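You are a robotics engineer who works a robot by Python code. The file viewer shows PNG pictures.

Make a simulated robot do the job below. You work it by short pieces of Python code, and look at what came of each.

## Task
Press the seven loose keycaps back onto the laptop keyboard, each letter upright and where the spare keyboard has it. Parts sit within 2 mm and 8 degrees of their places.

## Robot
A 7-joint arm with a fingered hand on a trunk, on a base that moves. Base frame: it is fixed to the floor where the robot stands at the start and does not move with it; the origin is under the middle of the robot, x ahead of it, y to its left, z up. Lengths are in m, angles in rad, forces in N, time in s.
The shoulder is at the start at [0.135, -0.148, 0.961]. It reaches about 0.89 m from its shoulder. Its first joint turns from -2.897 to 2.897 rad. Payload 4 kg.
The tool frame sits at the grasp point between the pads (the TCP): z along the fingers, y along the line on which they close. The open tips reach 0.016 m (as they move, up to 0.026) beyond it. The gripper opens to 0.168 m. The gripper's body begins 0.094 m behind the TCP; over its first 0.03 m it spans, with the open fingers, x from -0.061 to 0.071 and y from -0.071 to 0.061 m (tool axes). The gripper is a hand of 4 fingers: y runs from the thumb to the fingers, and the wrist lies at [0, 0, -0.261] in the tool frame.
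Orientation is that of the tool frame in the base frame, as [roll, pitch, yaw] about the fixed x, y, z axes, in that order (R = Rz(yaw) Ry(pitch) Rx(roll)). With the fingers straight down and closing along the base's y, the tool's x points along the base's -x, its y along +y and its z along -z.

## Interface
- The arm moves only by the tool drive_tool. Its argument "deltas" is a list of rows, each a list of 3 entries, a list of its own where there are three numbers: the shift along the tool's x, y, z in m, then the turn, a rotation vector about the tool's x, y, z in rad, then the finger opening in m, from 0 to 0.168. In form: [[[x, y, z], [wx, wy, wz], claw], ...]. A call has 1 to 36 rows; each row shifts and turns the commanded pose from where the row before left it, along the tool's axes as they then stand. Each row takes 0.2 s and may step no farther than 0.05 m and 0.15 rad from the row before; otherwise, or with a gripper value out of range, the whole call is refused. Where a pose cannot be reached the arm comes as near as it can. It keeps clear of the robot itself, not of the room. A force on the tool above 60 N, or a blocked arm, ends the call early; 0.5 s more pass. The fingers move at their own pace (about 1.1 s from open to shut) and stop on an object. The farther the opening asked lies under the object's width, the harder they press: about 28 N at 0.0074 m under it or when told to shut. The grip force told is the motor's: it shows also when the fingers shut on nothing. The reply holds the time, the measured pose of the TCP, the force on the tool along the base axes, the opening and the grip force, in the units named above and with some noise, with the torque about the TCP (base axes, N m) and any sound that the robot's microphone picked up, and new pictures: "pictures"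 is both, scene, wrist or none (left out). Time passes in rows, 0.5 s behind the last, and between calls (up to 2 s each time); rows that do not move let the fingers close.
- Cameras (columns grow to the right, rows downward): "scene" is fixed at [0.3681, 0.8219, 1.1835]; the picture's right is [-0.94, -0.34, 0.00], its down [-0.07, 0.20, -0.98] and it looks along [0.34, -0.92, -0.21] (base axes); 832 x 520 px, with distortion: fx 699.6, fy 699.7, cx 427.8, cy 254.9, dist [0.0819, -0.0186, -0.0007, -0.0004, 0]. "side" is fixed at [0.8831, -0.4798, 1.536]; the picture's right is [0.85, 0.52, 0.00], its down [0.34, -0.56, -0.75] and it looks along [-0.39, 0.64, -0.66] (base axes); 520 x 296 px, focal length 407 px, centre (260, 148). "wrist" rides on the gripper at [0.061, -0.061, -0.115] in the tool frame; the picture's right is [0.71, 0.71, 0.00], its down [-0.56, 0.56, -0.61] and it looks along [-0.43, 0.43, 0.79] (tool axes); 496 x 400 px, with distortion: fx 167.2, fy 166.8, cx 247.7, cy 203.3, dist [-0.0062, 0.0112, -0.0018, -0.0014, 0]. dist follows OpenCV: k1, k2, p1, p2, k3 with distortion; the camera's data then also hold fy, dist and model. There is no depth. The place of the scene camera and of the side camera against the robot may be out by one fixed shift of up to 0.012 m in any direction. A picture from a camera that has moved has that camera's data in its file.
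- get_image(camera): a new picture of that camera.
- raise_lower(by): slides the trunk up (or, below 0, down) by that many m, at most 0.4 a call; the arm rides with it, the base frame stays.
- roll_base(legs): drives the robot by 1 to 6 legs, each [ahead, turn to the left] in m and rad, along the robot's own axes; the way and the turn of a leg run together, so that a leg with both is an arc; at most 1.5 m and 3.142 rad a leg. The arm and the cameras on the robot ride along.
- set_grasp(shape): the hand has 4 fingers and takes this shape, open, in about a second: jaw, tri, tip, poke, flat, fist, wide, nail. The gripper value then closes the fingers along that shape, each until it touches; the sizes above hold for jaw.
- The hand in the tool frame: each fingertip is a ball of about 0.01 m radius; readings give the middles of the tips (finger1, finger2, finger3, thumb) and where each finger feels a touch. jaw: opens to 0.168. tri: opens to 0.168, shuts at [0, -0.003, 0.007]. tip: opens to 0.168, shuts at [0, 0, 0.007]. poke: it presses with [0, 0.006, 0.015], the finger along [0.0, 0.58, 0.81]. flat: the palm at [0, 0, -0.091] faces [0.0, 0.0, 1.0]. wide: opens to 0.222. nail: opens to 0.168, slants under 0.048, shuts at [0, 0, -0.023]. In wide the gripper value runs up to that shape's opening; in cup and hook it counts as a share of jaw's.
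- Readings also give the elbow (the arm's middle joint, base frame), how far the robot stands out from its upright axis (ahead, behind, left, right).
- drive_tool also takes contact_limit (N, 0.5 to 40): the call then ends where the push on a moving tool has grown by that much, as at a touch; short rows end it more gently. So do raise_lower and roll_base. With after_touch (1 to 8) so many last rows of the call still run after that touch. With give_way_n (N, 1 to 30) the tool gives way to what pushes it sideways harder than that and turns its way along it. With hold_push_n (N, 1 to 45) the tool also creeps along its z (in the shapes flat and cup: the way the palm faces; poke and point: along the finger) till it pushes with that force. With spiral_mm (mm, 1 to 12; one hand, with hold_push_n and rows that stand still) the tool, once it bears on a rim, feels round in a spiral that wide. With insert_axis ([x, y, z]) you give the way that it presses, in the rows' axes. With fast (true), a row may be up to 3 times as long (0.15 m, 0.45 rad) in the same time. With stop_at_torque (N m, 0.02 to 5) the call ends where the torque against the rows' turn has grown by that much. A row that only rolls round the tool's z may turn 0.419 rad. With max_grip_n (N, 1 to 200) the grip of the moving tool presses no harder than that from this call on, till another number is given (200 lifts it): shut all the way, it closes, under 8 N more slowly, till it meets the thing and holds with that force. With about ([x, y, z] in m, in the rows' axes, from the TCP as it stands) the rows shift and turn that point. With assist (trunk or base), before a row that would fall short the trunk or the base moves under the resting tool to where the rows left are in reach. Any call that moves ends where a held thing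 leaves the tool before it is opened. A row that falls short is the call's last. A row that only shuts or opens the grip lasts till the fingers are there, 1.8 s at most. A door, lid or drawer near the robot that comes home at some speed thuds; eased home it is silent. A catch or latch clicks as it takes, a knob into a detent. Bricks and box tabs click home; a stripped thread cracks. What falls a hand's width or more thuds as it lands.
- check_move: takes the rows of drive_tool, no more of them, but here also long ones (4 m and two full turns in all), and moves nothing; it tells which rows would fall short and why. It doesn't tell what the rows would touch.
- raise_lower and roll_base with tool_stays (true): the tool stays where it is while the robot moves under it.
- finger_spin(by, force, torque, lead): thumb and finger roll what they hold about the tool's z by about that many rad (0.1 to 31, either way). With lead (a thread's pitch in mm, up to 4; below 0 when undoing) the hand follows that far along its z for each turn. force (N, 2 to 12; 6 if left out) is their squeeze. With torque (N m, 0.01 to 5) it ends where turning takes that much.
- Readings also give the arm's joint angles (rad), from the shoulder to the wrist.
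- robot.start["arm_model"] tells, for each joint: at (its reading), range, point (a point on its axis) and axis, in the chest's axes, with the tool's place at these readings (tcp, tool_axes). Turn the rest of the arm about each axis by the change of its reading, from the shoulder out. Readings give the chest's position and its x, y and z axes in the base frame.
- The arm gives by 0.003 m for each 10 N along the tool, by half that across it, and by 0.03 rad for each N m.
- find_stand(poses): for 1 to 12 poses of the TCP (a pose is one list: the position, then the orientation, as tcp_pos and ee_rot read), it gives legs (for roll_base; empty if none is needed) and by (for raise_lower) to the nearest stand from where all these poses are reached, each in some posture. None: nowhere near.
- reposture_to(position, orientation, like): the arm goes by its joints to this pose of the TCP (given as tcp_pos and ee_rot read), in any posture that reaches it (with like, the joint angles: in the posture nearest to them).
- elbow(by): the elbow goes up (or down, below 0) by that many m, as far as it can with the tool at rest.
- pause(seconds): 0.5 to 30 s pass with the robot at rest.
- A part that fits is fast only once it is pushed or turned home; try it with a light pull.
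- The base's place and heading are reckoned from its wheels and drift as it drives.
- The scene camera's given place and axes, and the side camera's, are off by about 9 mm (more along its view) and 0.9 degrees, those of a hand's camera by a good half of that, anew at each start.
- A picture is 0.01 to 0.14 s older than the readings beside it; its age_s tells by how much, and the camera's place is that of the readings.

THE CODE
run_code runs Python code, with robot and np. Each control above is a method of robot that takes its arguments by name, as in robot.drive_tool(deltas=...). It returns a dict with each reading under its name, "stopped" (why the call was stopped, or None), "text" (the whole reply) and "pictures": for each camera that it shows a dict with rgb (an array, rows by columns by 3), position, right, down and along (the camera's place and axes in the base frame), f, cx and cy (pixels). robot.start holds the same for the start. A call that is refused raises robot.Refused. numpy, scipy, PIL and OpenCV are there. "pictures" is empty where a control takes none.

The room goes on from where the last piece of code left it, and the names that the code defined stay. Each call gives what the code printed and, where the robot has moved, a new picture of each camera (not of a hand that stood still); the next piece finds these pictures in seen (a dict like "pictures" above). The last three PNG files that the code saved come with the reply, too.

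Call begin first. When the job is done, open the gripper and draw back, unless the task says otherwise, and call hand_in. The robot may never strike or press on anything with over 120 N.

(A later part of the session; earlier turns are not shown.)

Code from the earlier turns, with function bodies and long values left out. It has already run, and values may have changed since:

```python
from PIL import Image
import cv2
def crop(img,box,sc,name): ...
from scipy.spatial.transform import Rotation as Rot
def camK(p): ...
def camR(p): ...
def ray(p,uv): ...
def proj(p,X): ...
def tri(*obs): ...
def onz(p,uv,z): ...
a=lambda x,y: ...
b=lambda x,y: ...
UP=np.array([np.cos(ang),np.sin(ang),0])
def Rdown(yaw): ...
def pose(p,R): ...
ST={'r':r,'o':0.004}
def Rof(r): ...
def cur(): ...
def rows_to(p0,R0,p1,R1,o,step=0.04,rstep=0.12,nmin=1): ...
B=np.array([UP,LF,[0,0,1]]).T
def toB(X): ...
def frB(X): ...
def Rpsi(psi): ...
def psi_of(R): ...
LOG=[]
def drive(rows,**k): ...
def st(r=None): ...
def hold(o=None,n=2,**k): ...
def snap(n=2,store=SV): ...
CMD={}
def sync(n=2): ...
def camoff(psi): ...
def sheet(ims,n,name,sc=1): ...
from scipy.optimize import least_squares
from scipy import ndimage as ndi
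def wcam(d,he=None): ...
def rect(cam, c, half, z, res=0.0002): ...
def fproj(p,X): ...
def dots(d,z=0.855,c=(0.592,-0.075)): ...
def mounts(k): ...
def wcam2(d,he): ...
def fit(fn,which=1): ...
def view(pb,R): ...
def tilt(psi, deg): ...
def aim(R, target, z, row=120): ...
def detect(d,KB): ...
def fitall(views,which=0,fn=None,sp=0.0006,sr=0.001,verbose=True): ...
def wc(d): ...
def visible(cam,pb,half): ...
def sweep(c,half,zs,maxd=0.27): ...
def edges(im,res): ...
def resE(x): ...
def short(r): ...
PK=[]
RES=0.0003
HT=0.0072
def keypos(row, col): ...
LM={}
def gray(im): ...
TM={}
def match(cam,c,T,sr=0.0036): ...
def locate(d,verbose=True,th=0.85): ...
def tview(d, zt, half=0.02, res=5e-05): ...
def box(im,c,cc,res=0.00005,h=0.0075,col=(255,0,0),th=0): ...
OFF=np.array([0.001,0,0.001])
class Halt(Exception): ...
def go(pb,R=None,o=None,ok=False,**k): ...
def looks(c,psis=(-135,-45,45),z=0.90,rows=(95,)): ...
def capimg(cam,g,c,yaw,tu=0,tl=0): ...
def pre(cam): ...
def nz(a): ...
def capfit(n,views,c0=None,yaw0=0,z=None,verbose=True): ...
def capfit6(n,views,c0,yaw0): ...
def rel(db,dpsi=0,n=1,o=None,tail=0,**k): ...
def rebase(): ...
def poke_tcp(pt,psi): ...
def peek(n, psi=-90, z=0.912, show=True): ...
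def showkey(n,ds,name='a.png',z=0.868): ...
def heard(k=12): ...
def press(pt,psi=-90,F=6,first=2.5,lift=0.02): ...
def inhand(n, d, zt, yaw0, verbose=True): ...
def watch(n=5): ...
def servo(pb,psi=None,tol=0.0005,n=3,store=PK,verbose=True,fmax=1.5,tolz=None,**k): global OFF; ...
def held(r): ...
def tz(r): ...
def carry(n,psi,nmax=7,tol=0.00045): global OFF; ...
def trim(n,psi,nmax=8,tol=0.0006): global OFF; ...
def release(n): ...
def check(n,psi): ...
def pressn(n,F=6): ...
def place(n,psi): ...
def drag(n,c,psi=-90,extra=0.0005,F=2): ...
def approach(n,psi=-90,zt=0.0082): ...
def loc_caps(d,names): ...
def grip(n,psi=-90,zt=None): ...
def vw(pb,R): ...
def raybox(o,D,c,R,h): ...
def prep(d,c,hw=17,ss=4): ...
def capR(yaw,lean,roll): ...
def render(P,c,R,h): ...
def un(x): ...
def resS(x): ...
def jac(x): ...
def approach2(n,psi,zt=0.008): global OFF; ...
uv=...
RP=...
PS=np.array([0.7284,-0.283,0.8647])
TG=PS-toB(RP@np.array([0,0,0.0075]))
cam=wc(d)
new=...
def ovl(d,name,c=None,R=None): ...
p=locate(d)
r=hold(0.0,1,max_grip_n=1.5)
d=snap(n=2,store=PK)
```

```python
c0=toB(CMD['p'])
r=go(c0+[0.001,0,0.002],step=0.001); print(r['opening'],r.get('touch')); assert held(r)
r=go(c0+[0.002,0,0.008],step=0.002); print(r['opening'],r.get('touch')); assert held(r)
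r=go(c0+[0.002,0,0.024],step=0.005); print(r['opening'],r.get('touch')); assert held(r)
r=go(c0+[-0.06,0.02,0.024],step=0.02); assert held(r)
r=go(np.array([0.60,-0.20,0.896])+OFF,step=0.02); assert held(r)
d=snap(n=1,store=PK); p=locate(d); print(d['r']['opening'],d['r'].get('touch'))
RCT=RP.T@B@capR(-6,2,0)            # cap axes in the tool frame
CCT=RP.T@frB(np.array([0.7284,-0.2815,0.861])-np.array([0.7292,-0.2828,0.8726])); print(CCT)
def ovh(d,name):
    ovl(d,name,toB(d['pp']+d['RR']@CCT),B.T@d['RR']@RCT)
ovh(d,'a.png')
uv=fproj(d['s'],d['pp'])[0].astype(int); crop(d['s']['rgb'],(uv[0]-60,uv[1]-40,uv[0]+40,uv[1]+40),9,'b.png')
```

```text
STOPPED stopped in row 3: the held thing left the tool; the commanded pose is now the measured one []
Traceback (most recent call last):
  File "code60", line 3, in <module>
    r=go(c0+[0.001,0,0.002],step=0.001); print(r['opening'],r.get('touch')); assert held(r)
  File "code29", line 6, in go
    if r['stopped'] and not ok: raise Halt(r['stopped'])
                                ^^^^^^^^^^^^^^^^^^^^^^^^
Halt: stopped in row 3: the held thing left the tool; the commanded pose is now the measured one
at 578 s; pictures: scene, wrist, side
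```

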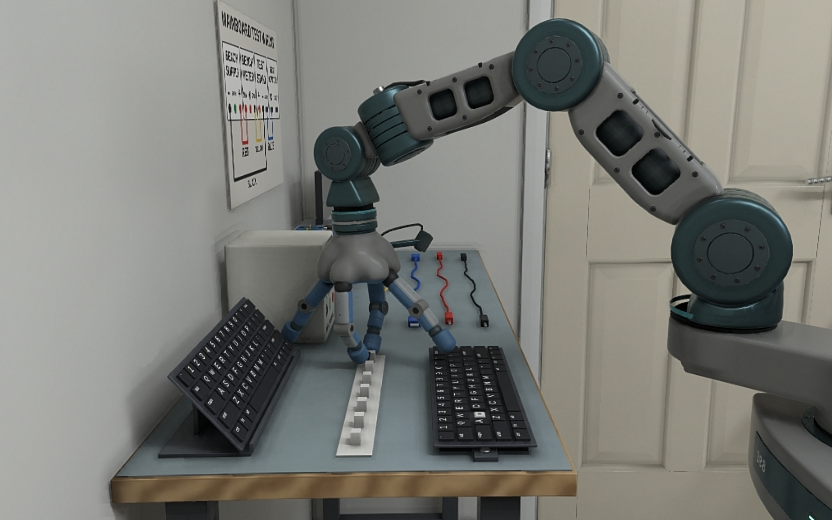

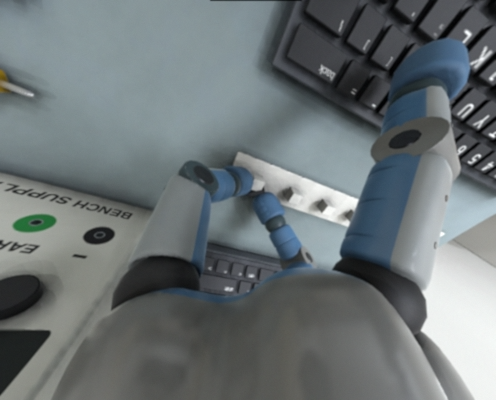

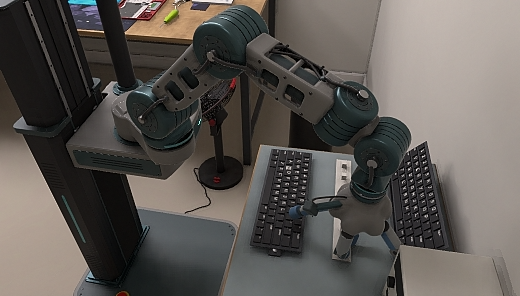

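```python
print(LOG[-1]['text'])
d=snap(n=1,store=PK); locate(d); print(d['r']['text'])
for t in d['r'].get('touch') or []:
    if t: print(toB(d['pp']+d['RR']@np.array(t)))
ovl(d,'a.png')
g=np.clip((d['w']['rgb'][170:215,235:285]/255.)**0.5*300,0,255).astype(np.uint8); Image.fromarray(cv2.resize(g,None,fx=16,fy=16,interpolation=cv2.INTER_CUBIC)).save('b.png')
```

```text
time: 578.1
tcp_pos: [0.782, 0.0011, 0.8738]
ee_rot: [-3.141, -0.067, 3.12]
force: [0.9, -1.0, -1.3]
ft_torque: [-0.02, -0.01, 0.03]
opening: 0.0116
grasp_force: 1.4
shape: tip
fingertips: [[0.1182, 0.0, -0.0084], [0.0001, 0.0146, 0.0054], [-0.1183, 0.0005, -0.0084], [-0.0002, -0.0137, 0.0064]]
touch: [-, -, -, [0.0028, -0.0062, 0.0065]]
joint angles: [0.737, -0.379, 0.639, 1.407, -0.002, 1.162, -1.562]
elbow: [0.5315, 0.007, 1.2331]
joints allow a turn about the tool's z of: [4.887, -1.571]
trunk travel left (down, up): [-0.528, 0.062]
robot x, y, heading: [0.1329, 0.0468, 0.344]
stands out: [0.72, 0.257, 0.267, 0.332]
chest position: [0.1326, 0.0484, 1.0446]
chest axes: [[0.9412, 0.3378, -0.0001], [-0.3378, 0.9412, 0.0001], [0.0001, -0.0001, 1.0]]
stopped in row 3: the held thing left the tool; the commanded pose is now the measured one
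loc 8 5YUbacklbrbsc1kbc corr mm [ 0.5812 -0.7667  0.0853] rms px 0.13 -> [ 0.7301 -0.2825  0.874 ] psi -22.40
time: 580.4
tcp_pos: [0.782, 0.0011, 0.8739]
ee_rot: [-3.141, -0.067, 3.12]
force: [0.9, -0.7, 0.7]
mean force: [0.44, -0.44, 0.56]
ft_torque: [-0.01, -0.01, 0.0]
opening: 0.0109
grasp_force: 1.5
shape: tip
fingertips: [[0.1182, 0.0, -0.0084], [0.0001, 0.0146, 0.0054], [-0.1183, 0.0005, -0.0084], [-0.0001, -0.014, 0.0067]]
touch: [-, -, -, [0.0028, -0.0061, 0.0061]]
joint angles: [0.737, -0.379, 0.639, 1.407, -0.002, 1.162, -1.562]
elbow: [0.5315, 0.007, 1.2331]
joints allow a turn about the tool's z of: [4.887, -1.571]
trunk travel left (down, up): [-0.528, 0.062]
robot x, y, heading: [0.1329, 0.0468, 0.344]
stands out: [0.72, 0.257, 0.267, 0.331]
chest position: [0.1325, 0.0484, 1.0446]
chest axes: [[0.9412, 0.3379, 0.0], [-0.3379, 0.9412, 0.0001], [0.0001, -0.0001, 1.0]]
[ 0.7248 -0.287   0.8681]
at 580 s; pictures: scene, wrist, side, a.png, b.png
```

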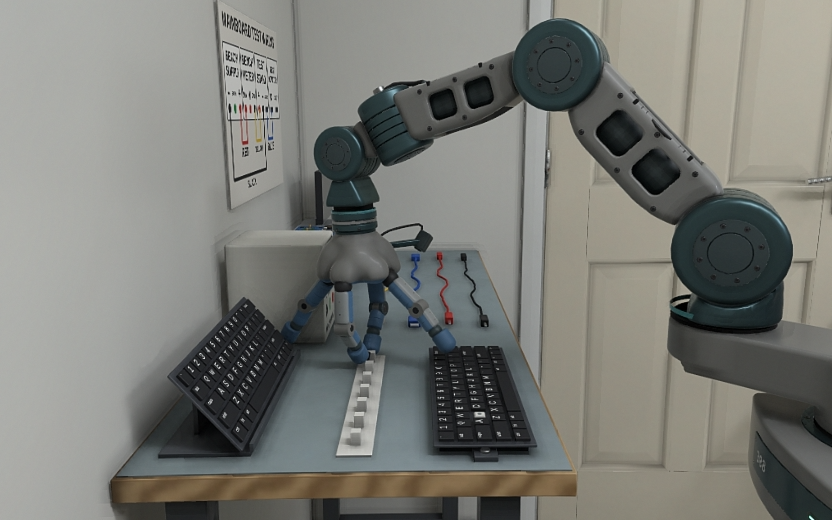

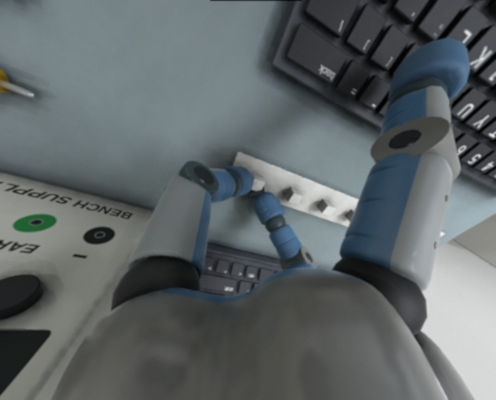

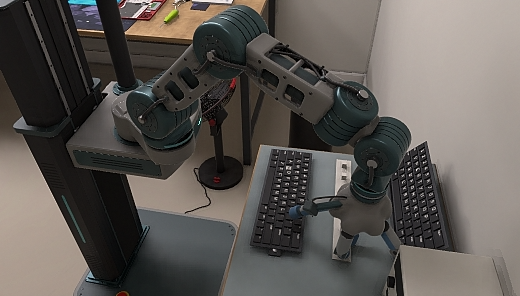

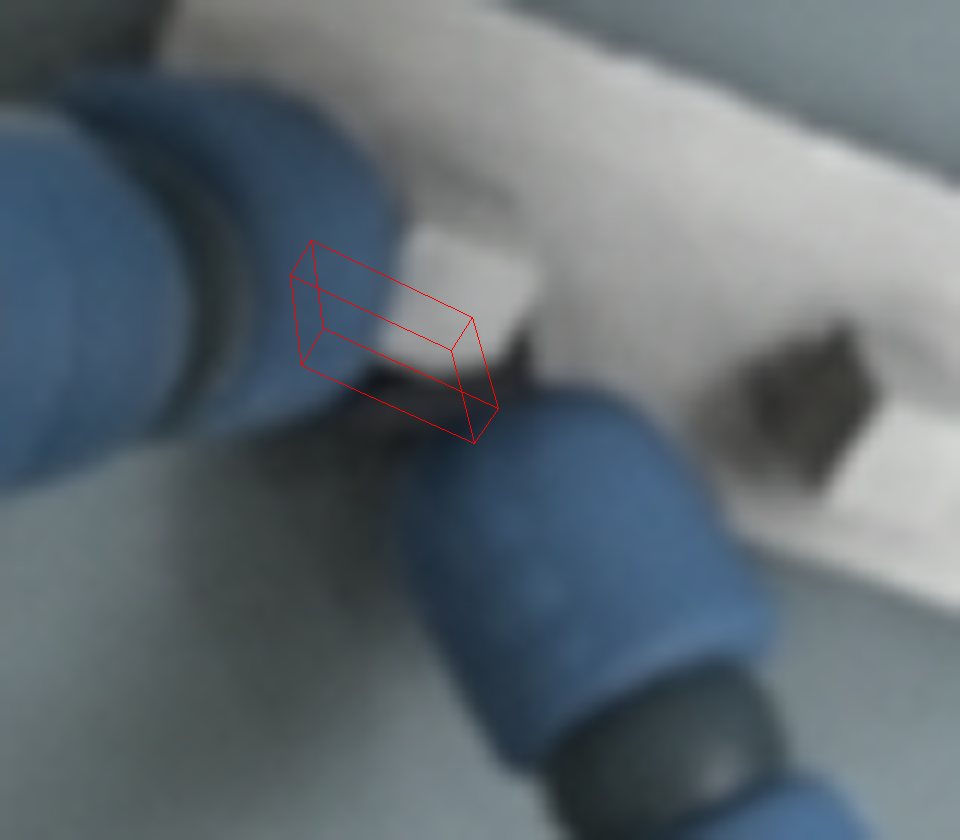

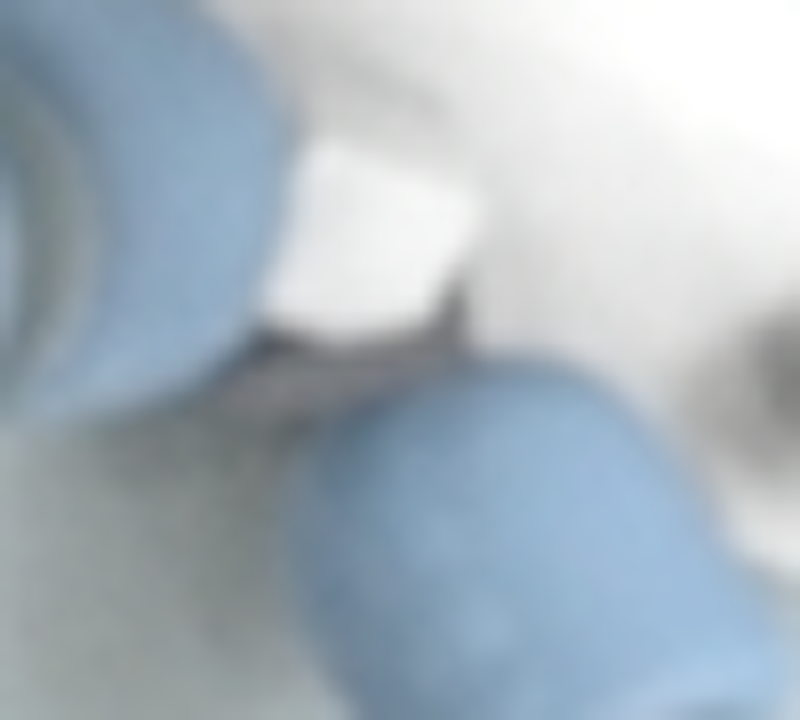

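```python
rebase(); CMD['R']=RP
c0=toB(CMD['p']); print(c0-OFF)
ims=[]
def zoom(d,sc=12): 
    g=np.clip((d['w']['rgb'][168:213,235:285]/255.)**0.6*290,0,255).astype(np.uint8); return cv2.resize(g,None,fx=sc,fy=sc,interpolation=cv2.INTER_CUBIC)
def rep(d):
    p=locate(d,verbose=False); print(np.round(p,4),d['r']['opening'],d['r']['mean force'],[np.round(toB(d['pp']+d['RR']@np.array(t)),4).tolist() for t in d['r'].get('touch') or [] if t],d['r']['stopped'])
for k in range(3):
    r=rel([-0.002,0.0003,-0.0004],n=3); d=snap(n=1,store=PK); rep(d); ims.append(zoom(d))
    if np.linalg.norm(d['r']['mean force'])>5: break
sheet(ims,3,'a.png'); crop(d['s']['rgb'],(330,320,410,390),10,'b.png')
```

```text
[ 0.7295 -0.2818  0.8739]
[ 0.7286 -0.2829  0.8741] 0.0103 [1.4, 0.39, 0.85] [[0.7269, -0.2755, 0.866], [0.7236, -0.287, 0.8671]] None
[ 0.7265 -0.2825  0.8742] 0.0104 [2.44, 1.01, 0.96] [[0.7267, -0.275, 0.8664], [0.721, -0.2872, 0.8677]] None
[ 0.7252 -0.2821  0.874 ] 0.0105 [2.24, 1.23, 1.0] [[0.727, -0.2748, 0.8652], [0.719, -0.2874, 0.868]] None
at 586 s; pictures: scene, wrist, side, a.png, b.png
```

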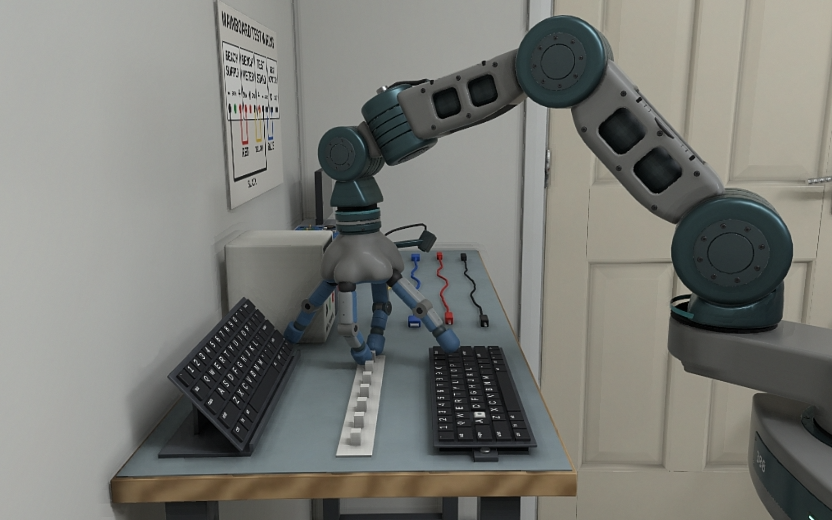

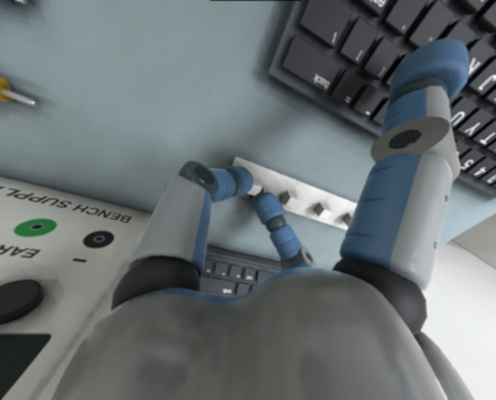

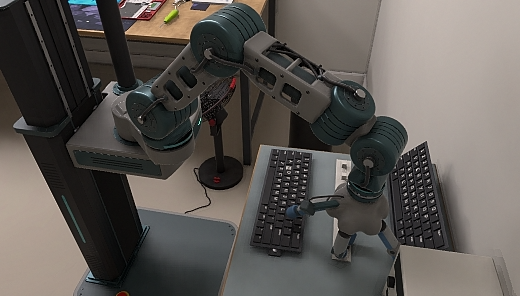

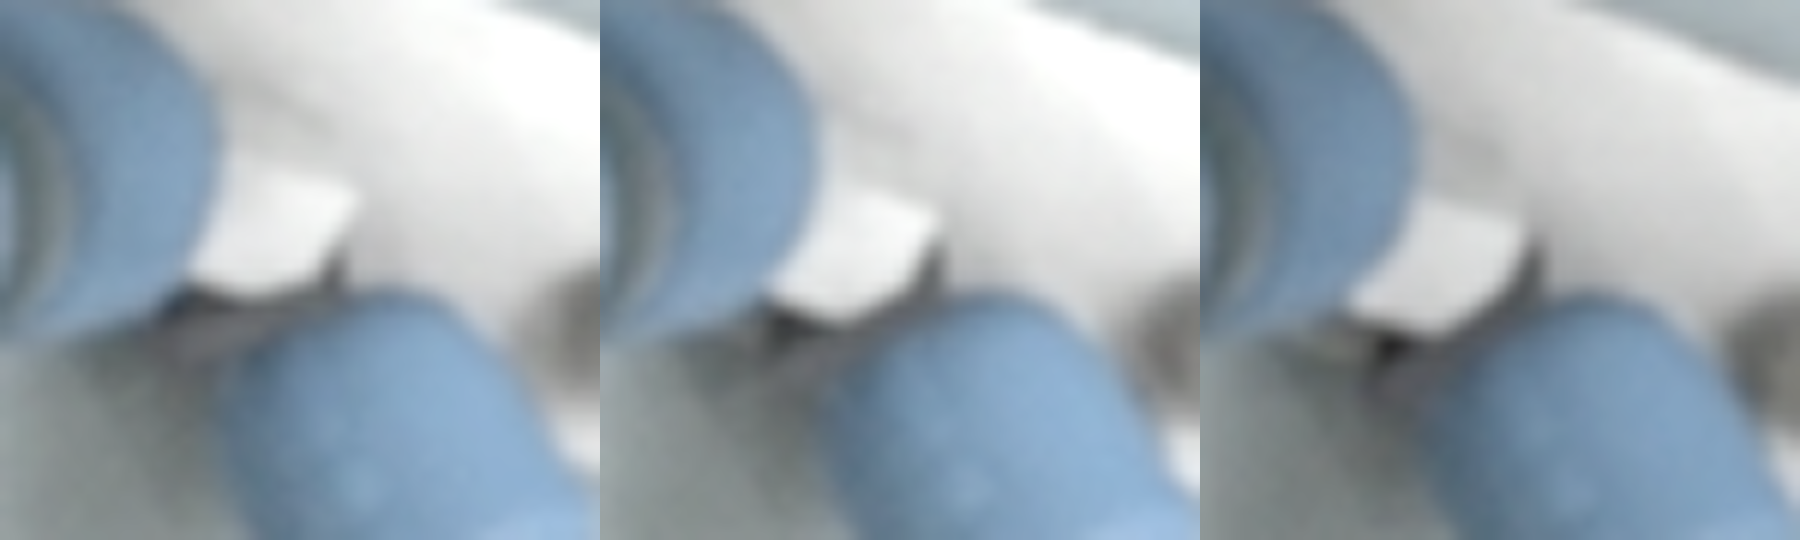

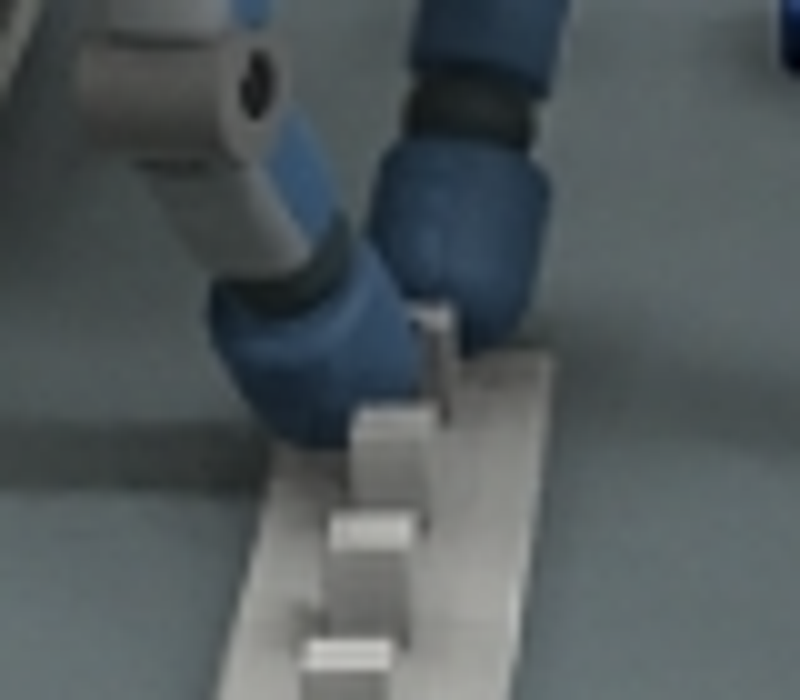

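```python
ims=[]
for k in range(4):
    r=rel([-0.002,0.0002,0],n=3); d=snap(n=1,store=PK); rep(d); ims.append(zoom(d,9))
    if np.linalg.norm(d['r']['mean force'])>5: break
sheet(ims,4,'a.png'); crop(d['s']['rgb'],(330,320,410,390),10,'b.png')
```

```text
[ 0.7232 -0.2815  0.8736] 0.0109 [2.9, 0.66, 1.3] [[0.7251, -0.2738, 0.8649], [0.7177, -0.2864, 0.8672]] None
STOPPED stopped in row 3: the held thing left the tool; the commanded pose is now the measured one
[ 0.7201 -0.2816  0.8743] 0.0109 [0.95, 0.6, 0.55] [[0.7233, -0.2748, 0.8654], [0.7161, -0.288, 0.8672]] None
[ 0.7181 -0.2813  0.8742] 0.011 [-0.33, 0.62, 0.35] [[0.7238, -0.2754, 0.866], [0.716, -0.2869, 0.8672]] None
[ 0.7166 -0.281   0.8743] 0.0103 [-0.05, 0.77, -0.01] [[0.7213, -0.2755, 0.8661], [0.7151, -0.2871, 0.8671]] stopped in row 1: the held thing left the tool; the commanded pose is now the measured one
at 592 s; pictures: scene, wrist, side, a.png, b.png
```

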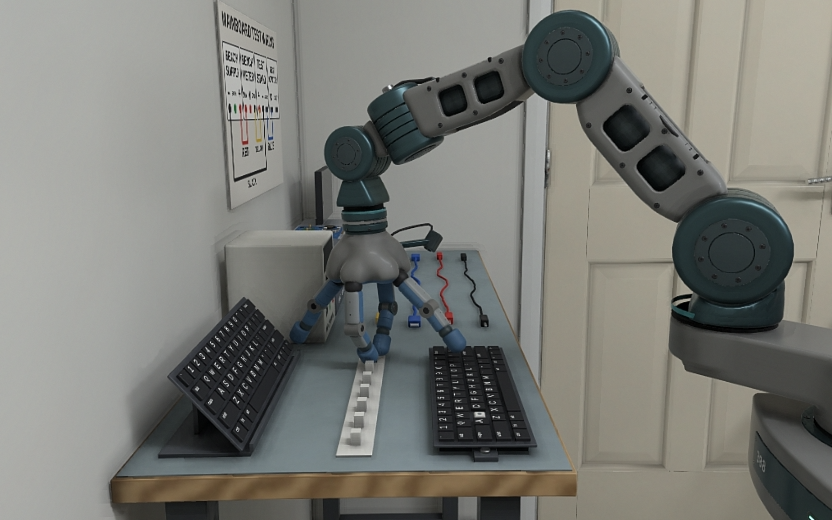

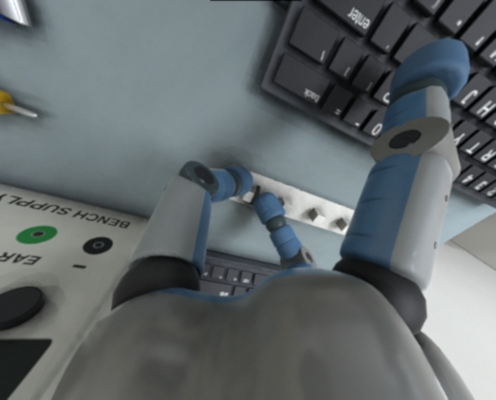

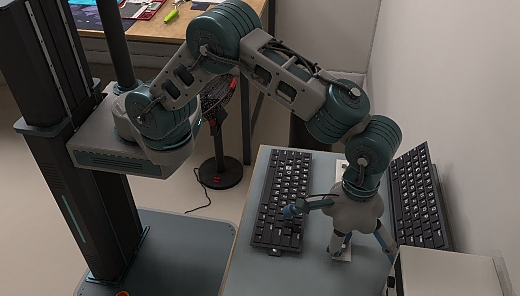

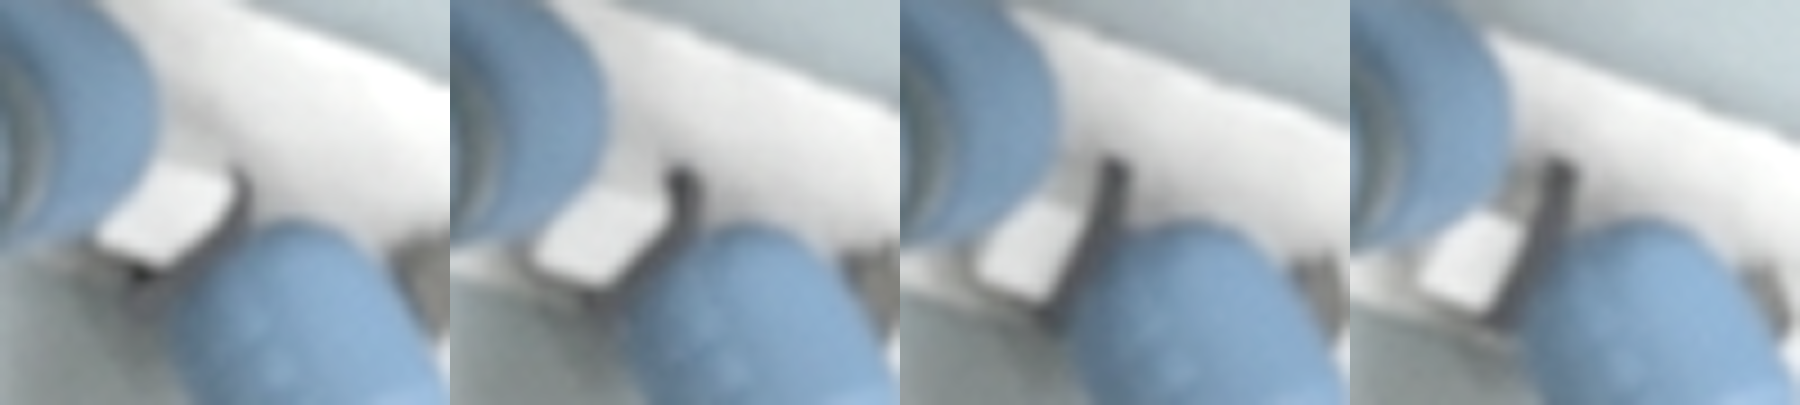

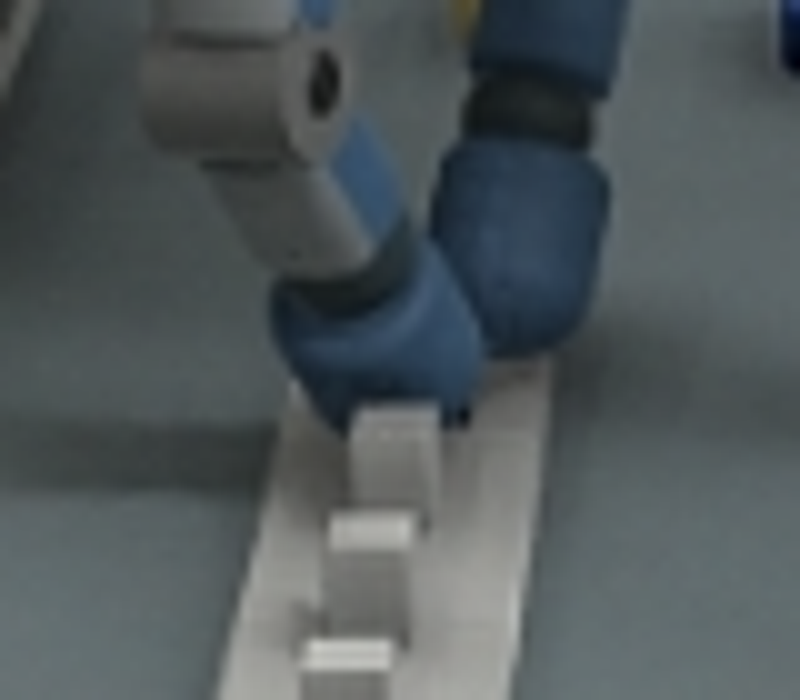

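```python
r=hold(0.018,2); d=snap(n=1,store=PK); rep(d); ims=[zoom(d,9)]
assert not d['r'].get('touch') or d['r']['touch'][1] is None or d['r']['touch'][1][1]>0.012
r=rel([0,0.0005,0.006],n=4); d=snap(n=1,store=PK); rep(d); ims.append(zoom(d,9))
r=rel([0,0,0.03],n=5); rebase(); CMD['R']=RP
go(np.array([0.68,-0.283,0.915])+OFF); d=snap(n=1,store=PK)
go(np.array([0.68,-0.27,0.93])+OFF,-90,0.05)
VS2=[]
for pb in ([0.721,-0.27,0.905],[0.721,-0.24,0.905],[0.721,-0.215,0.91]):
    go(np.array(pb)+OFF,-90); d=snap(store=PK); locate(d); VS2.append(d)
sheet(ims,2,'c.png')
ims=[]
for d in VS2:
    uv=fproj(wc(d),frB([0.721,-0.276,0.861]))[0]; x,y=int(uv[0]),int(uv[1])
    ims.append(cv2.resize(d['w']['rgb'][y-25:y+25,x-25:x+25],None,fx=11,fy=11,interpolation=cv2.INTER_CUBIC))
sheet(ims,3,'a.png')
```

```text
[ 0.7164 -0.2812  0.8742] 0.0171 [0.03, 0.23, -0.07] [] None
[ 0.7171 -0.2804  0.8803] 0.0171 [0.26, -0.24, 0.38] [] None
loc 8 0Pminuseqbacklbrbbs corr mm [ 0.478   0.8232 -0.2126] rms px 0.11 -> [ 0.721  -0.2707  0.9056] psi -90.50
loc 13 890OPLminuseqbacklbrbbssc1 corr mm [-0.3617  0.6985 -0.2974] rms px 0.16 -> [ 0.7219 -0.242   0.9055] psi -90.48
loc 15 7890UIOPKLminuslbrbbssc1 corr mm [-0.4683  1.3745  0.6187] rms px 0.14 -> [ 0.7211 -0.2168  0.9105] psi -90.46
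at 605 s; pictures: scene, wrist, side, c.png, a.png
```

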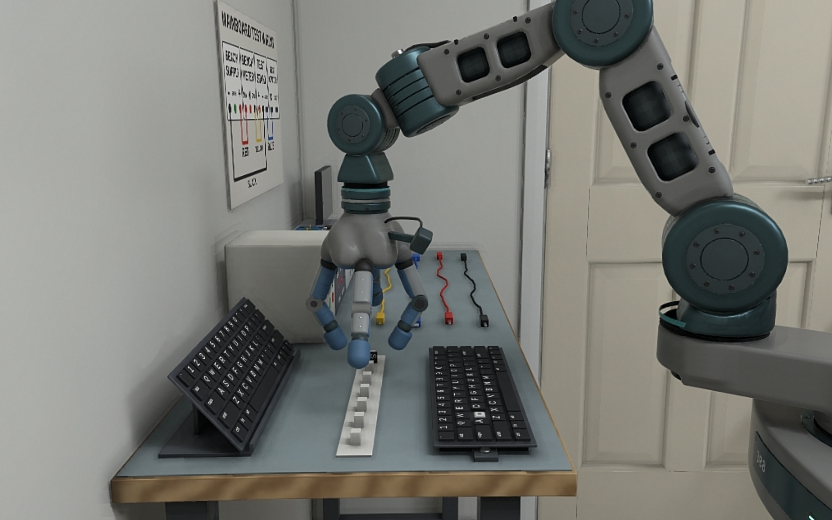

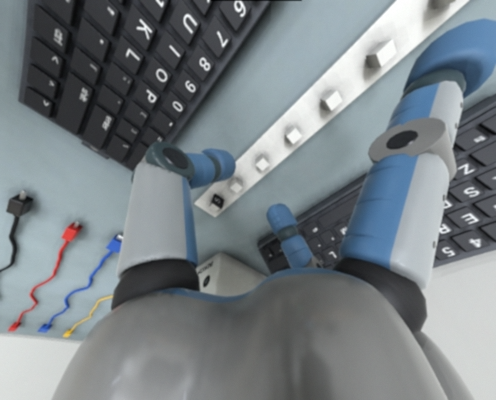

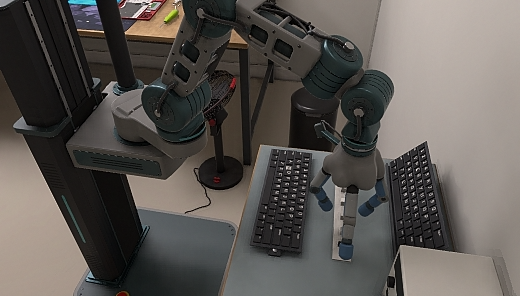

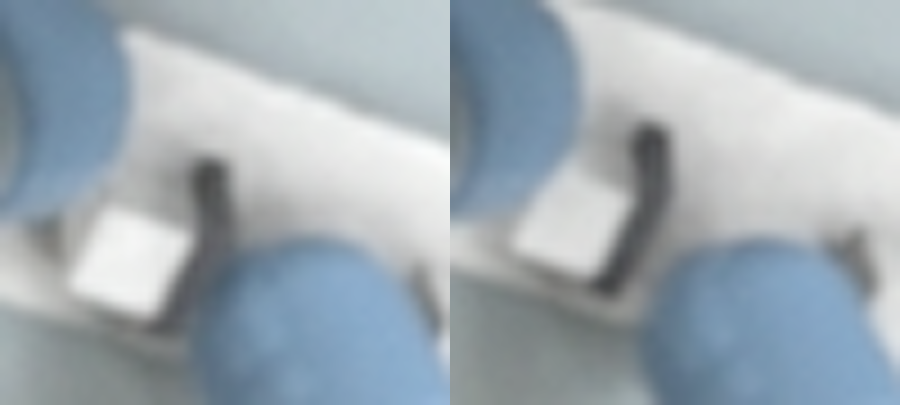

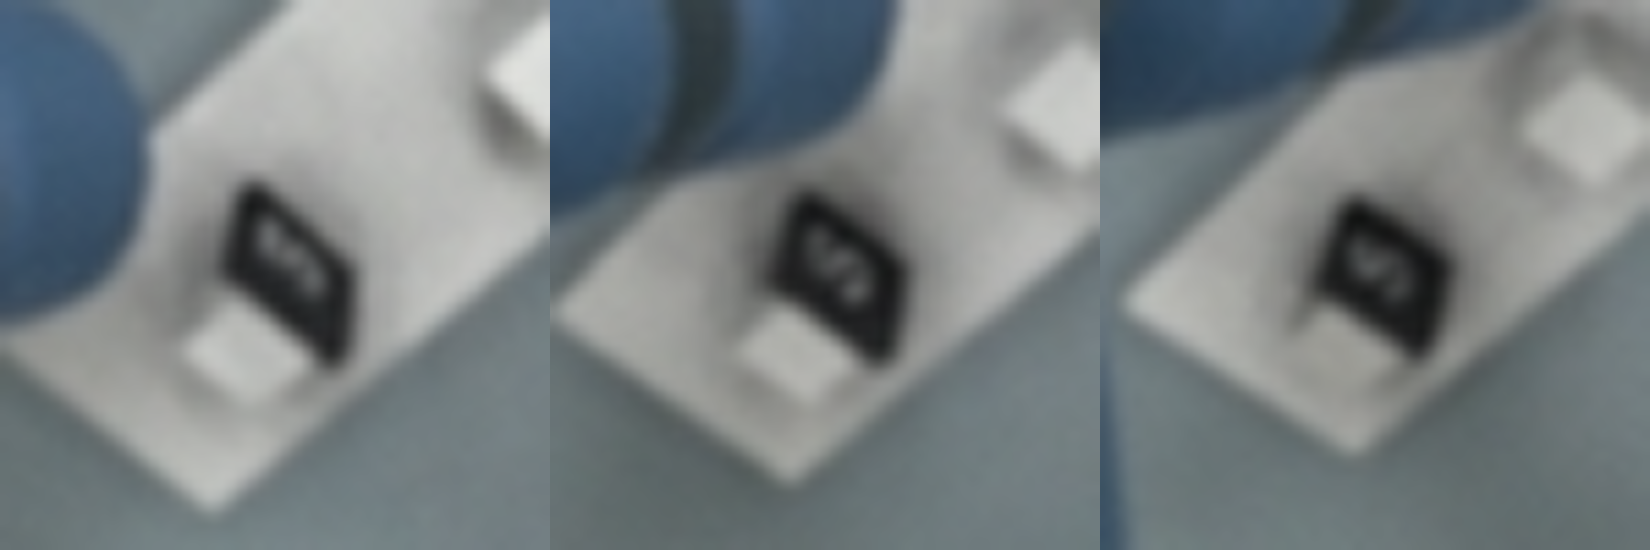

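```python
go(np.array([0.66,-0.2,0.94])+OFF,-45)
ST['r']=robot.set_grasp(shape='jaw'); ST['o']=0.168; hold(0.168,1,max_grip_n=200)
go(np.array([0.68,-0.19,0.93])+OFF,45)
VT=[]
for pb in ([0.712,-0.189,0.905],[0.712,-0.20,0.905],[0.712,-0.165,0.905]):
    go(np.array(pb)+OFF,45); d=snap(store=PK); locate(d); VT.append(d); print(toB(wc(d)['position']))
ims=[]
for d in VT:
    im,f=rect(wc(d),(0.7214,-0.278),(0.015,0.015),0.8683,0.00005); im=im.copy()
    for k in range(0,600,40): im[:,k]=im[:,k]*0.7+70; im[k]=im[k]*0.7+70
    ims.append(im)
sheet(ims,3,'b.png')
c0=np.array([0.7205,-0.275,0.861])
PP=[prep(d,c0,hw=22) for d in VS2+VT]
for P in PP:
    I=P['I']; dark=np.percentile(I,0.7); bg=np.clip(ndi.grey_closing(I,size=(25,25))*0.7,70,None)
    P['M']=np.clip((bg-I)/(bg-dark-10),0,1)
def un(x): return c0+x[:3]*1e-3,capR(90+x[3]*5,x[4]*5,x[5]*5),np.array([0.00175+x[6]*5e-4,0.0075,0.0075])
def resS(x): 
    c,R,h=un(x); return np.concatenate([(render(P,c,R,h)-P['M']).ravel() for P in PP]+[[x[6]*1.0,x[5]*5,x[2]*3]])
q=least_squares(resS,np.zeros(7),jac=jac,loss='soft_l1',f_scale=0.2,max_nfev=20)
cS,RS,hS=un(q.x); print(cS,q.x[3:6]*5,hS)
ims=[]
for P in PP:
    m=render(P,cS,RS,hS); I=cv2.resize(P['I'],None,fx=8,fy=8,interpolation=cv2.INTER_CUBIC).clip(0,255).astype(np.uint8); I=np.dstack([I]*3).copy()
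    mm=cv2.resize(m,None,fx=8,fy=8,interpolation=cv2.INTER_CUBIC)>0.5
    I[mm^ndi.binary_erosion(mm)]=(255,0,0); ims.append(I)
sheet(ims,3,'a.png',1.3)
```

```text
loc 12 567890TYUIbackbs corr mm [0.3732 0.6325 0.5033] rms px 0.11 -> [ 0.7138 -0.1891  0.905 ] psi 44.49
[ 0.7193 -0.2738  1.0239]
loc 15 567890TYUIOminusbssc1kbc corr mm [ 0.0064 -0.0479  0.002 ] rms px 0.19 -> [ 0.7137 -0.2005  0.9048] psi 44.40
[ 0.719  -0.2852  1.0237]
loc 13 3456789TYUeqbackrb corr mm [1.2123 0.1236 0.8734] rms px 0.33 -> [ 0.7143 -0.167   0.9055] psi 44.47
[ 0.7198 -0.2516  1.0244]
[ 0.7207 -0.2753  0.8604] [0.6166 7.4527 0.0359] [0.0015 0.0075 0.0075]
at 615 s; pictures: scene, wrist, side, b.png, a.png
```

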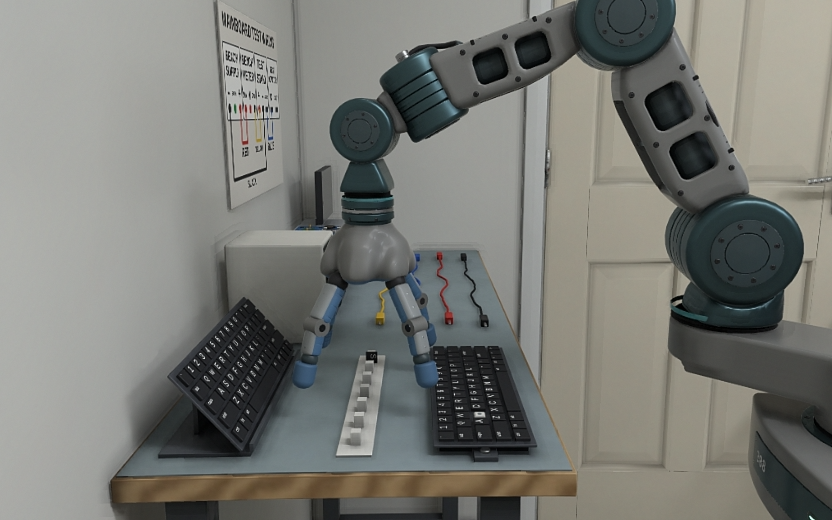

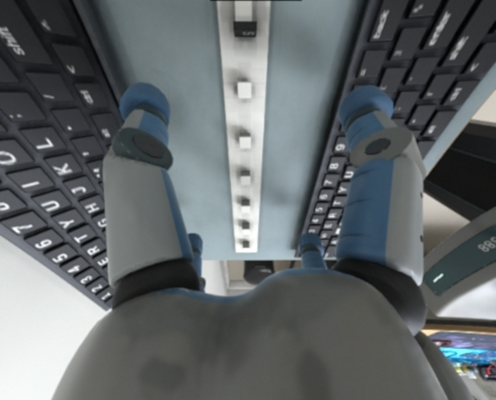

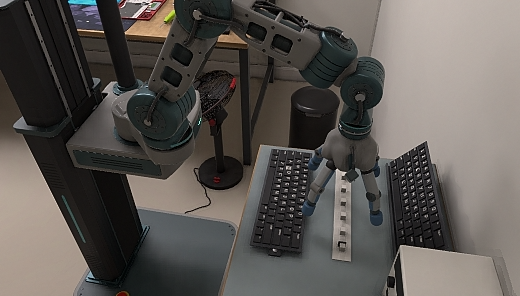

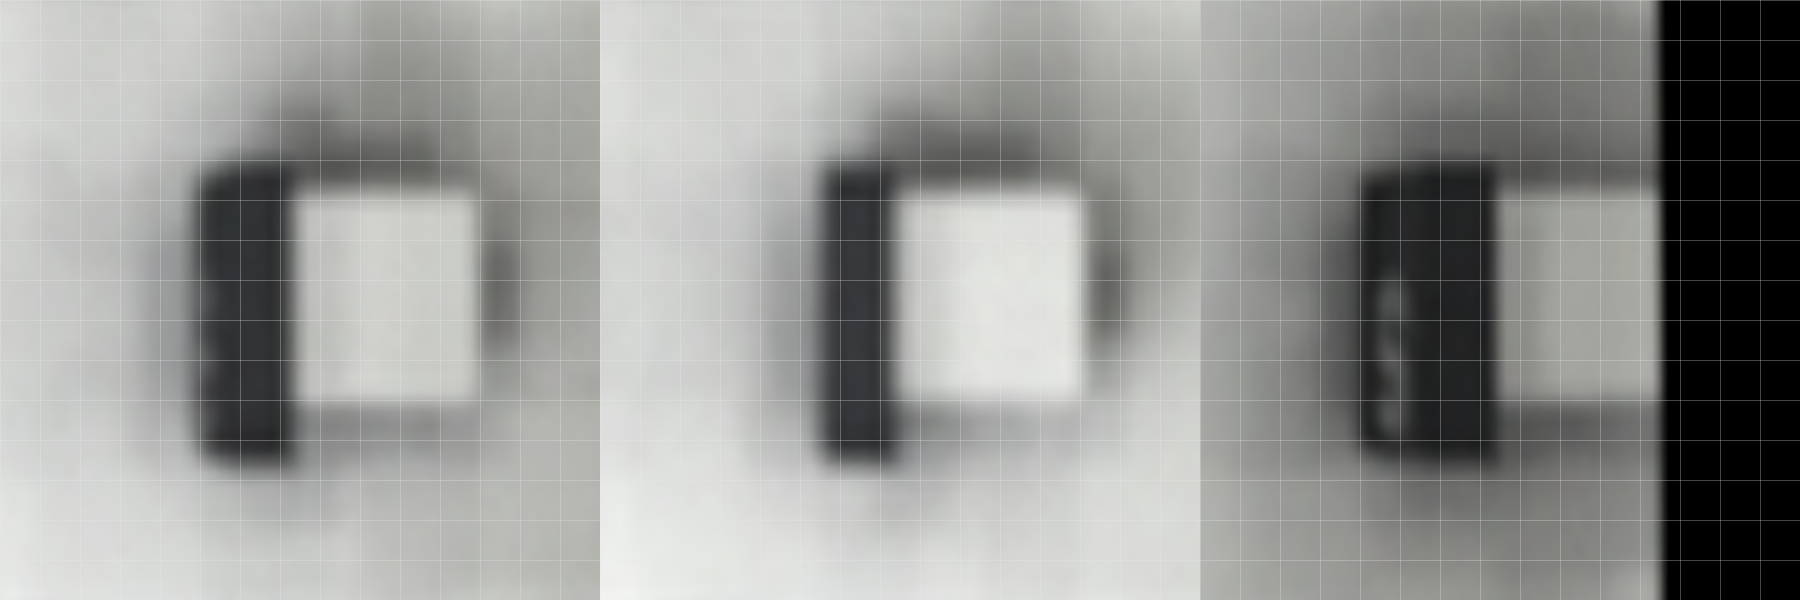

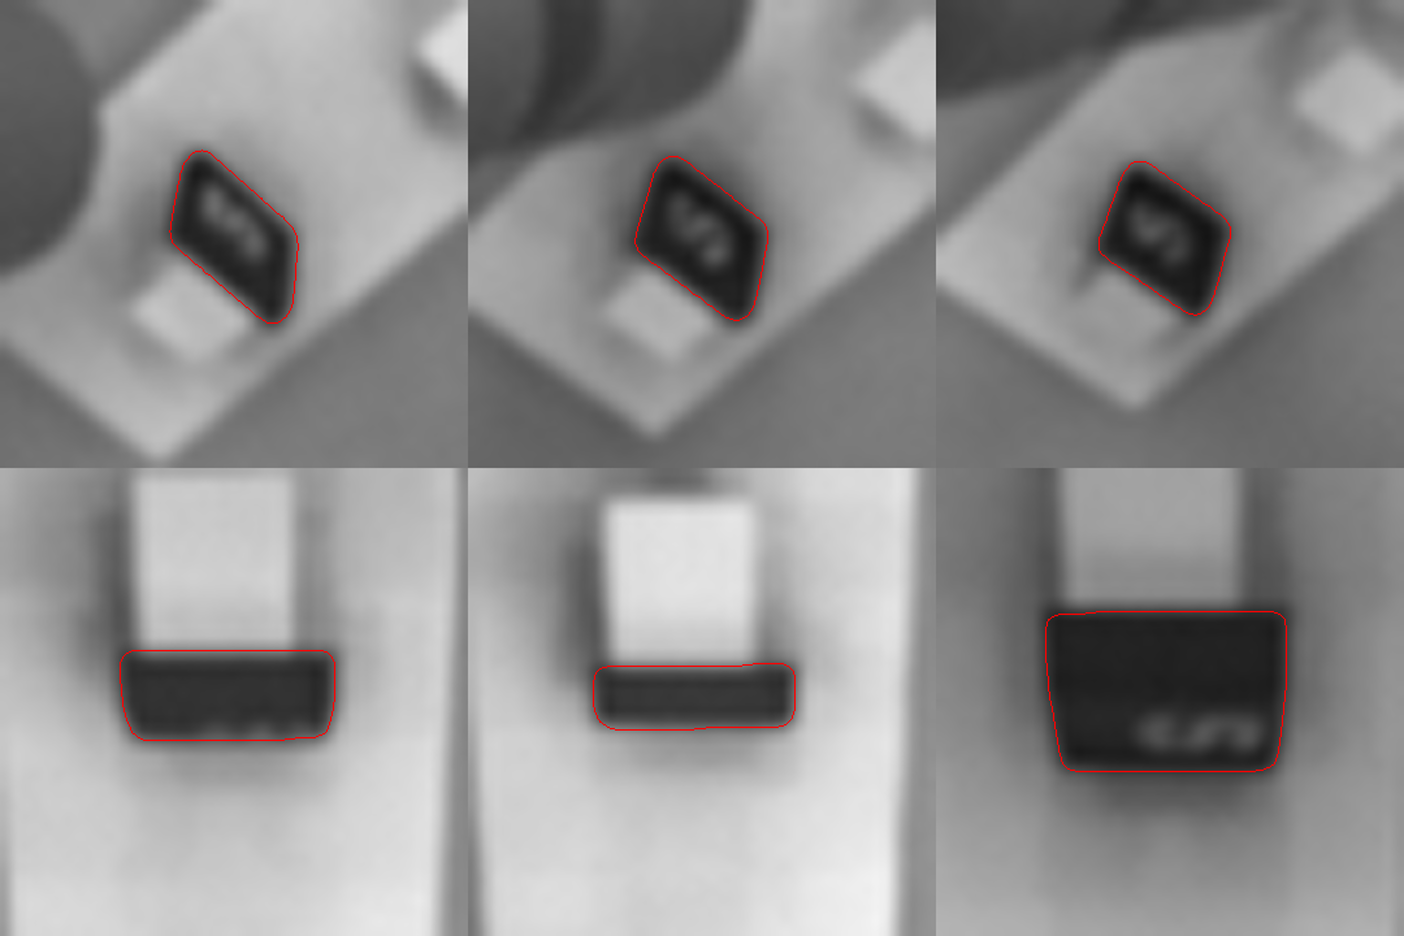

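```python
go(np.array([0.62,-0.19,0.93])+OFF,0)
ST['r']=robot.set_grasp(shape='tip'); hold(0.015,1,max_grip_n=1.5)
PT=np.array([0,0,0.0075])
def Rlean(th,psi=90): return Rot.from_rotvec(UP*np.radians(-th)).as_matrix()@Rpsi(psi)
print(B.T@Rlean(45))
def tcpP(P,R): return np.array(P)-toB(R@PT)
def goP(P,R,**k): return go(tcpP(P,R)+OFF,R,**k)
def leanP(P,th0,th1,psi=90,dth=5,**k):
    n=int(np.ceil(abs(th1-th0)/dth)); rows=[]; p,R=CMD['p'],CMD['R']
    for th in np.linspace(th0,th1,n+1)[1:]:
        R1=Rlean(th,psi); p1=frB(tcpP(P,R1)+OFF); rows+=rows_to(p,R,p1,R1,ST['o'],0.05,0.15); p,R=p1,R1
    t=robot.check_move(deltas=rows)['text']; assert t.startswith('every'),t
    r=drive(rows,**k)
    if r['stopped'] or short(r): CMD['p'],CMD['R']=cur(); raise Halt(r['text'])
    CMD['p'],CMD['R']=p,R; return r
goP([0.595,-0.10,0.90],Rpsi(0)); print(ST['r']['joint angles'])
goP([0.591,-0.06,0.895],Rpsi(90)); print(ST['r']['joint angles'])
r=leanP([0.591,-0.06,0.895],0,45,contact_limit=4); print(r['joint angles'])
d=snap(store=PK); locate(d); st()
print('P',toB(d['pp']+d['RR']@PT),'tips',[np.round(toB(d['pp']+d['RR']@np.array(t)),4).tolist() for t in d['r']['fingertips']])
```

```text
[[-0.     -1.     -0.    ]
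 [-0.7071  0.     -0.7071]
 [ 0.7071 -0.     -0.7071]]
[0.709, -0.784, -0.073, 2.281, 0.009, 0.927, -1.517]
[0.78, -1.033, -0.01, 2.231, 0.005, 0.918, -2.913]
[0.288, -1.194, 0.351, 2.217, 0.986, 1.002, -3.0]
loc 22 3456789TYUIGHJXCVBNMcapsshift corr mm [ 0.3192 -0.3145  0.3403] rms px 0.10 -> [ 0.5938 -0.0543  0.9011] psi 89.92
t 627.6 B [ 0.5934 -0.054   0.9008] psi 89.94 z [ 0.0016 -0.7061 -0.7081] F [0.42, 0.09, -0.02] op 0.0143 g 0.0 stop None {}
P [ 0.5938 -0.0596  0.8958] tips [[0.5928, -0.1331, 0.9971], [0.5771, -0.0595, 0.8956], [0.5946, 0.0429, 0.8224], [0.6109, -0.0586, 0.8962]]
at 628 s; pictures: scene, wrist, side
```

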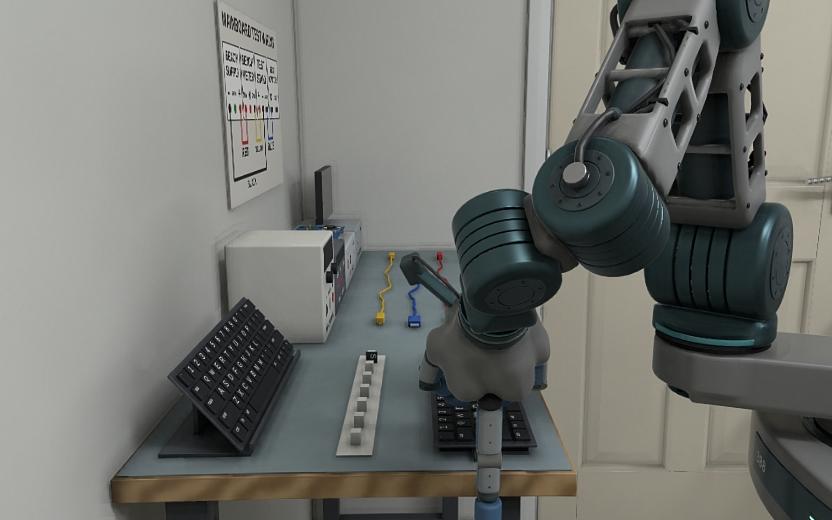

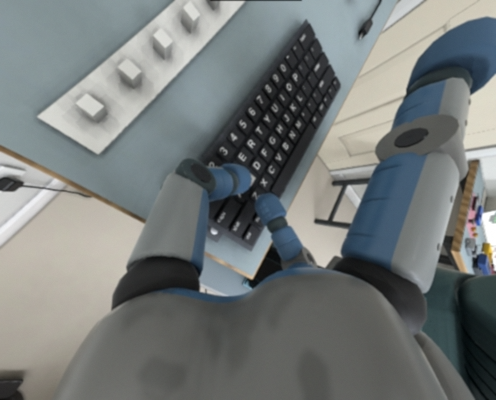

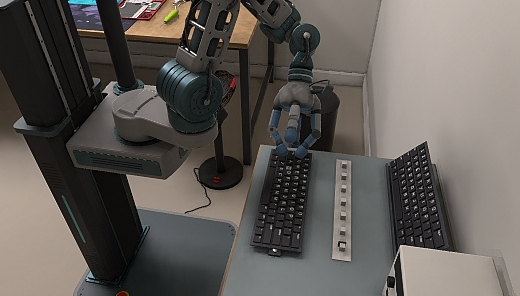

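```python
R45=Rlean(45)
d=servo(tcpP([0.591,-0.06,0.886],R45),R45,n=2,tol=0.001,step=0.003,contact_limit=2)
d=servo(tcpP([0.591,-0.06,0.8815],R45),R45,n=2,tol=0.001,step=0.002,contact_limit=1.5); print(d['r']['joint angles'],d['r'].get('touch'))
goP([0.591,-0.06,0.897],R45,step=0.006)
leanP([0.591,-0.06,0.897],45,0)
goP([0.60,-0.12,0.91],Rpsi(0)); goP([0.62,-0.2,0.92],Rpsi(-90))
hold(0.026,1)
RP=Rot.from_rotvec(UP*np.radians(1.0)).as_matrix()@Rpsi(-89.0); print(B.T@RP)
TG=tcpP([0.7207,-0.2757,0.8650],RP); print(TG)
go(TG+[0,0,0.04]+OFF,RP)
d=servo(TG+[0,0,0.025],RP,n=2,tol=0.001)
d=servo(TG+[0,0,0.006],RP,n=3,tol=0.0008,step=0.004,contact_limit=1.5); locate(d); print(d['r']['fingertips'])
CS0=np.array([0.7207,-0.2753,0.8608]); RS0=capR(90.5,6,0)
ovl(d,'a.png',CS0,RS0)
```

```text
servo [ 0.5943 -0.0542  0.8913] err mm [-3.34 -0.47 -0.01] psi 89.92 F [0.03, -0.11, -0.09] 0.0143 
  servo [ 0.5925 -0.0548  0.8913] err mm [-1.51  0.14 -0.04] psi 89.90 F [-0.23, -0.15, 0.71] 0.0143 
  servo [ 0.5918 -0.0547  0.8868] err mm [-0.83  0.04  0.02] psi 89.89 F [0.02, -0.03, 0.42] 0.0143 
[0.297, -1.203, 0.382, 2.231, 0.929, 0.972, -2.934] None
[[-0.0175  0.9998  0.    ]
 [ 0.9997  0.0174  0.0175]
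 [ 0.0174  0.0003 -0.9998]]
[ 0.7207 -0.2758  0.8725]
  servo [ 0.7214 -0.2771  0.8995] err mm [-0.68  1.27 -1.97] psi -89.74 F [0.36, -0.08, 0.8] 0.025 
  servo [ 0.7204 -0.2761  0.8974] err mm [0.25 0.28 0.06] psi -89.75 F [0.24, 0.45, 0.07] 0.025 
  servo [ 0.7215 -0.276   0.8783] err mm [-0.84  0.13  0.19] psi -89.75 F [0.14, -0.1, 0.04] 0.025 
  servo [ 0.7206 -0.276   0.8782] err mm [0.09 0.12 0.33] psi -89.75 F [-0.64, -0.44, 0.06] 0.025 
loc 6 0minuseqbackrbbs corr mm [-0.6588  0.6999 -0.1293] rms px 0.11 -> [ 0.7206 -0.276   0.8782] psi -89.75
[[0.1236, 0.0005, -0.0122], [-0.0002, 0.0222, 0.0073], [-0.1244, -0.0004, -0.013], [-0.0001, -0.0225, 0.0066]]
at 647 s; pictures: scene, wrist, side, a.png
```

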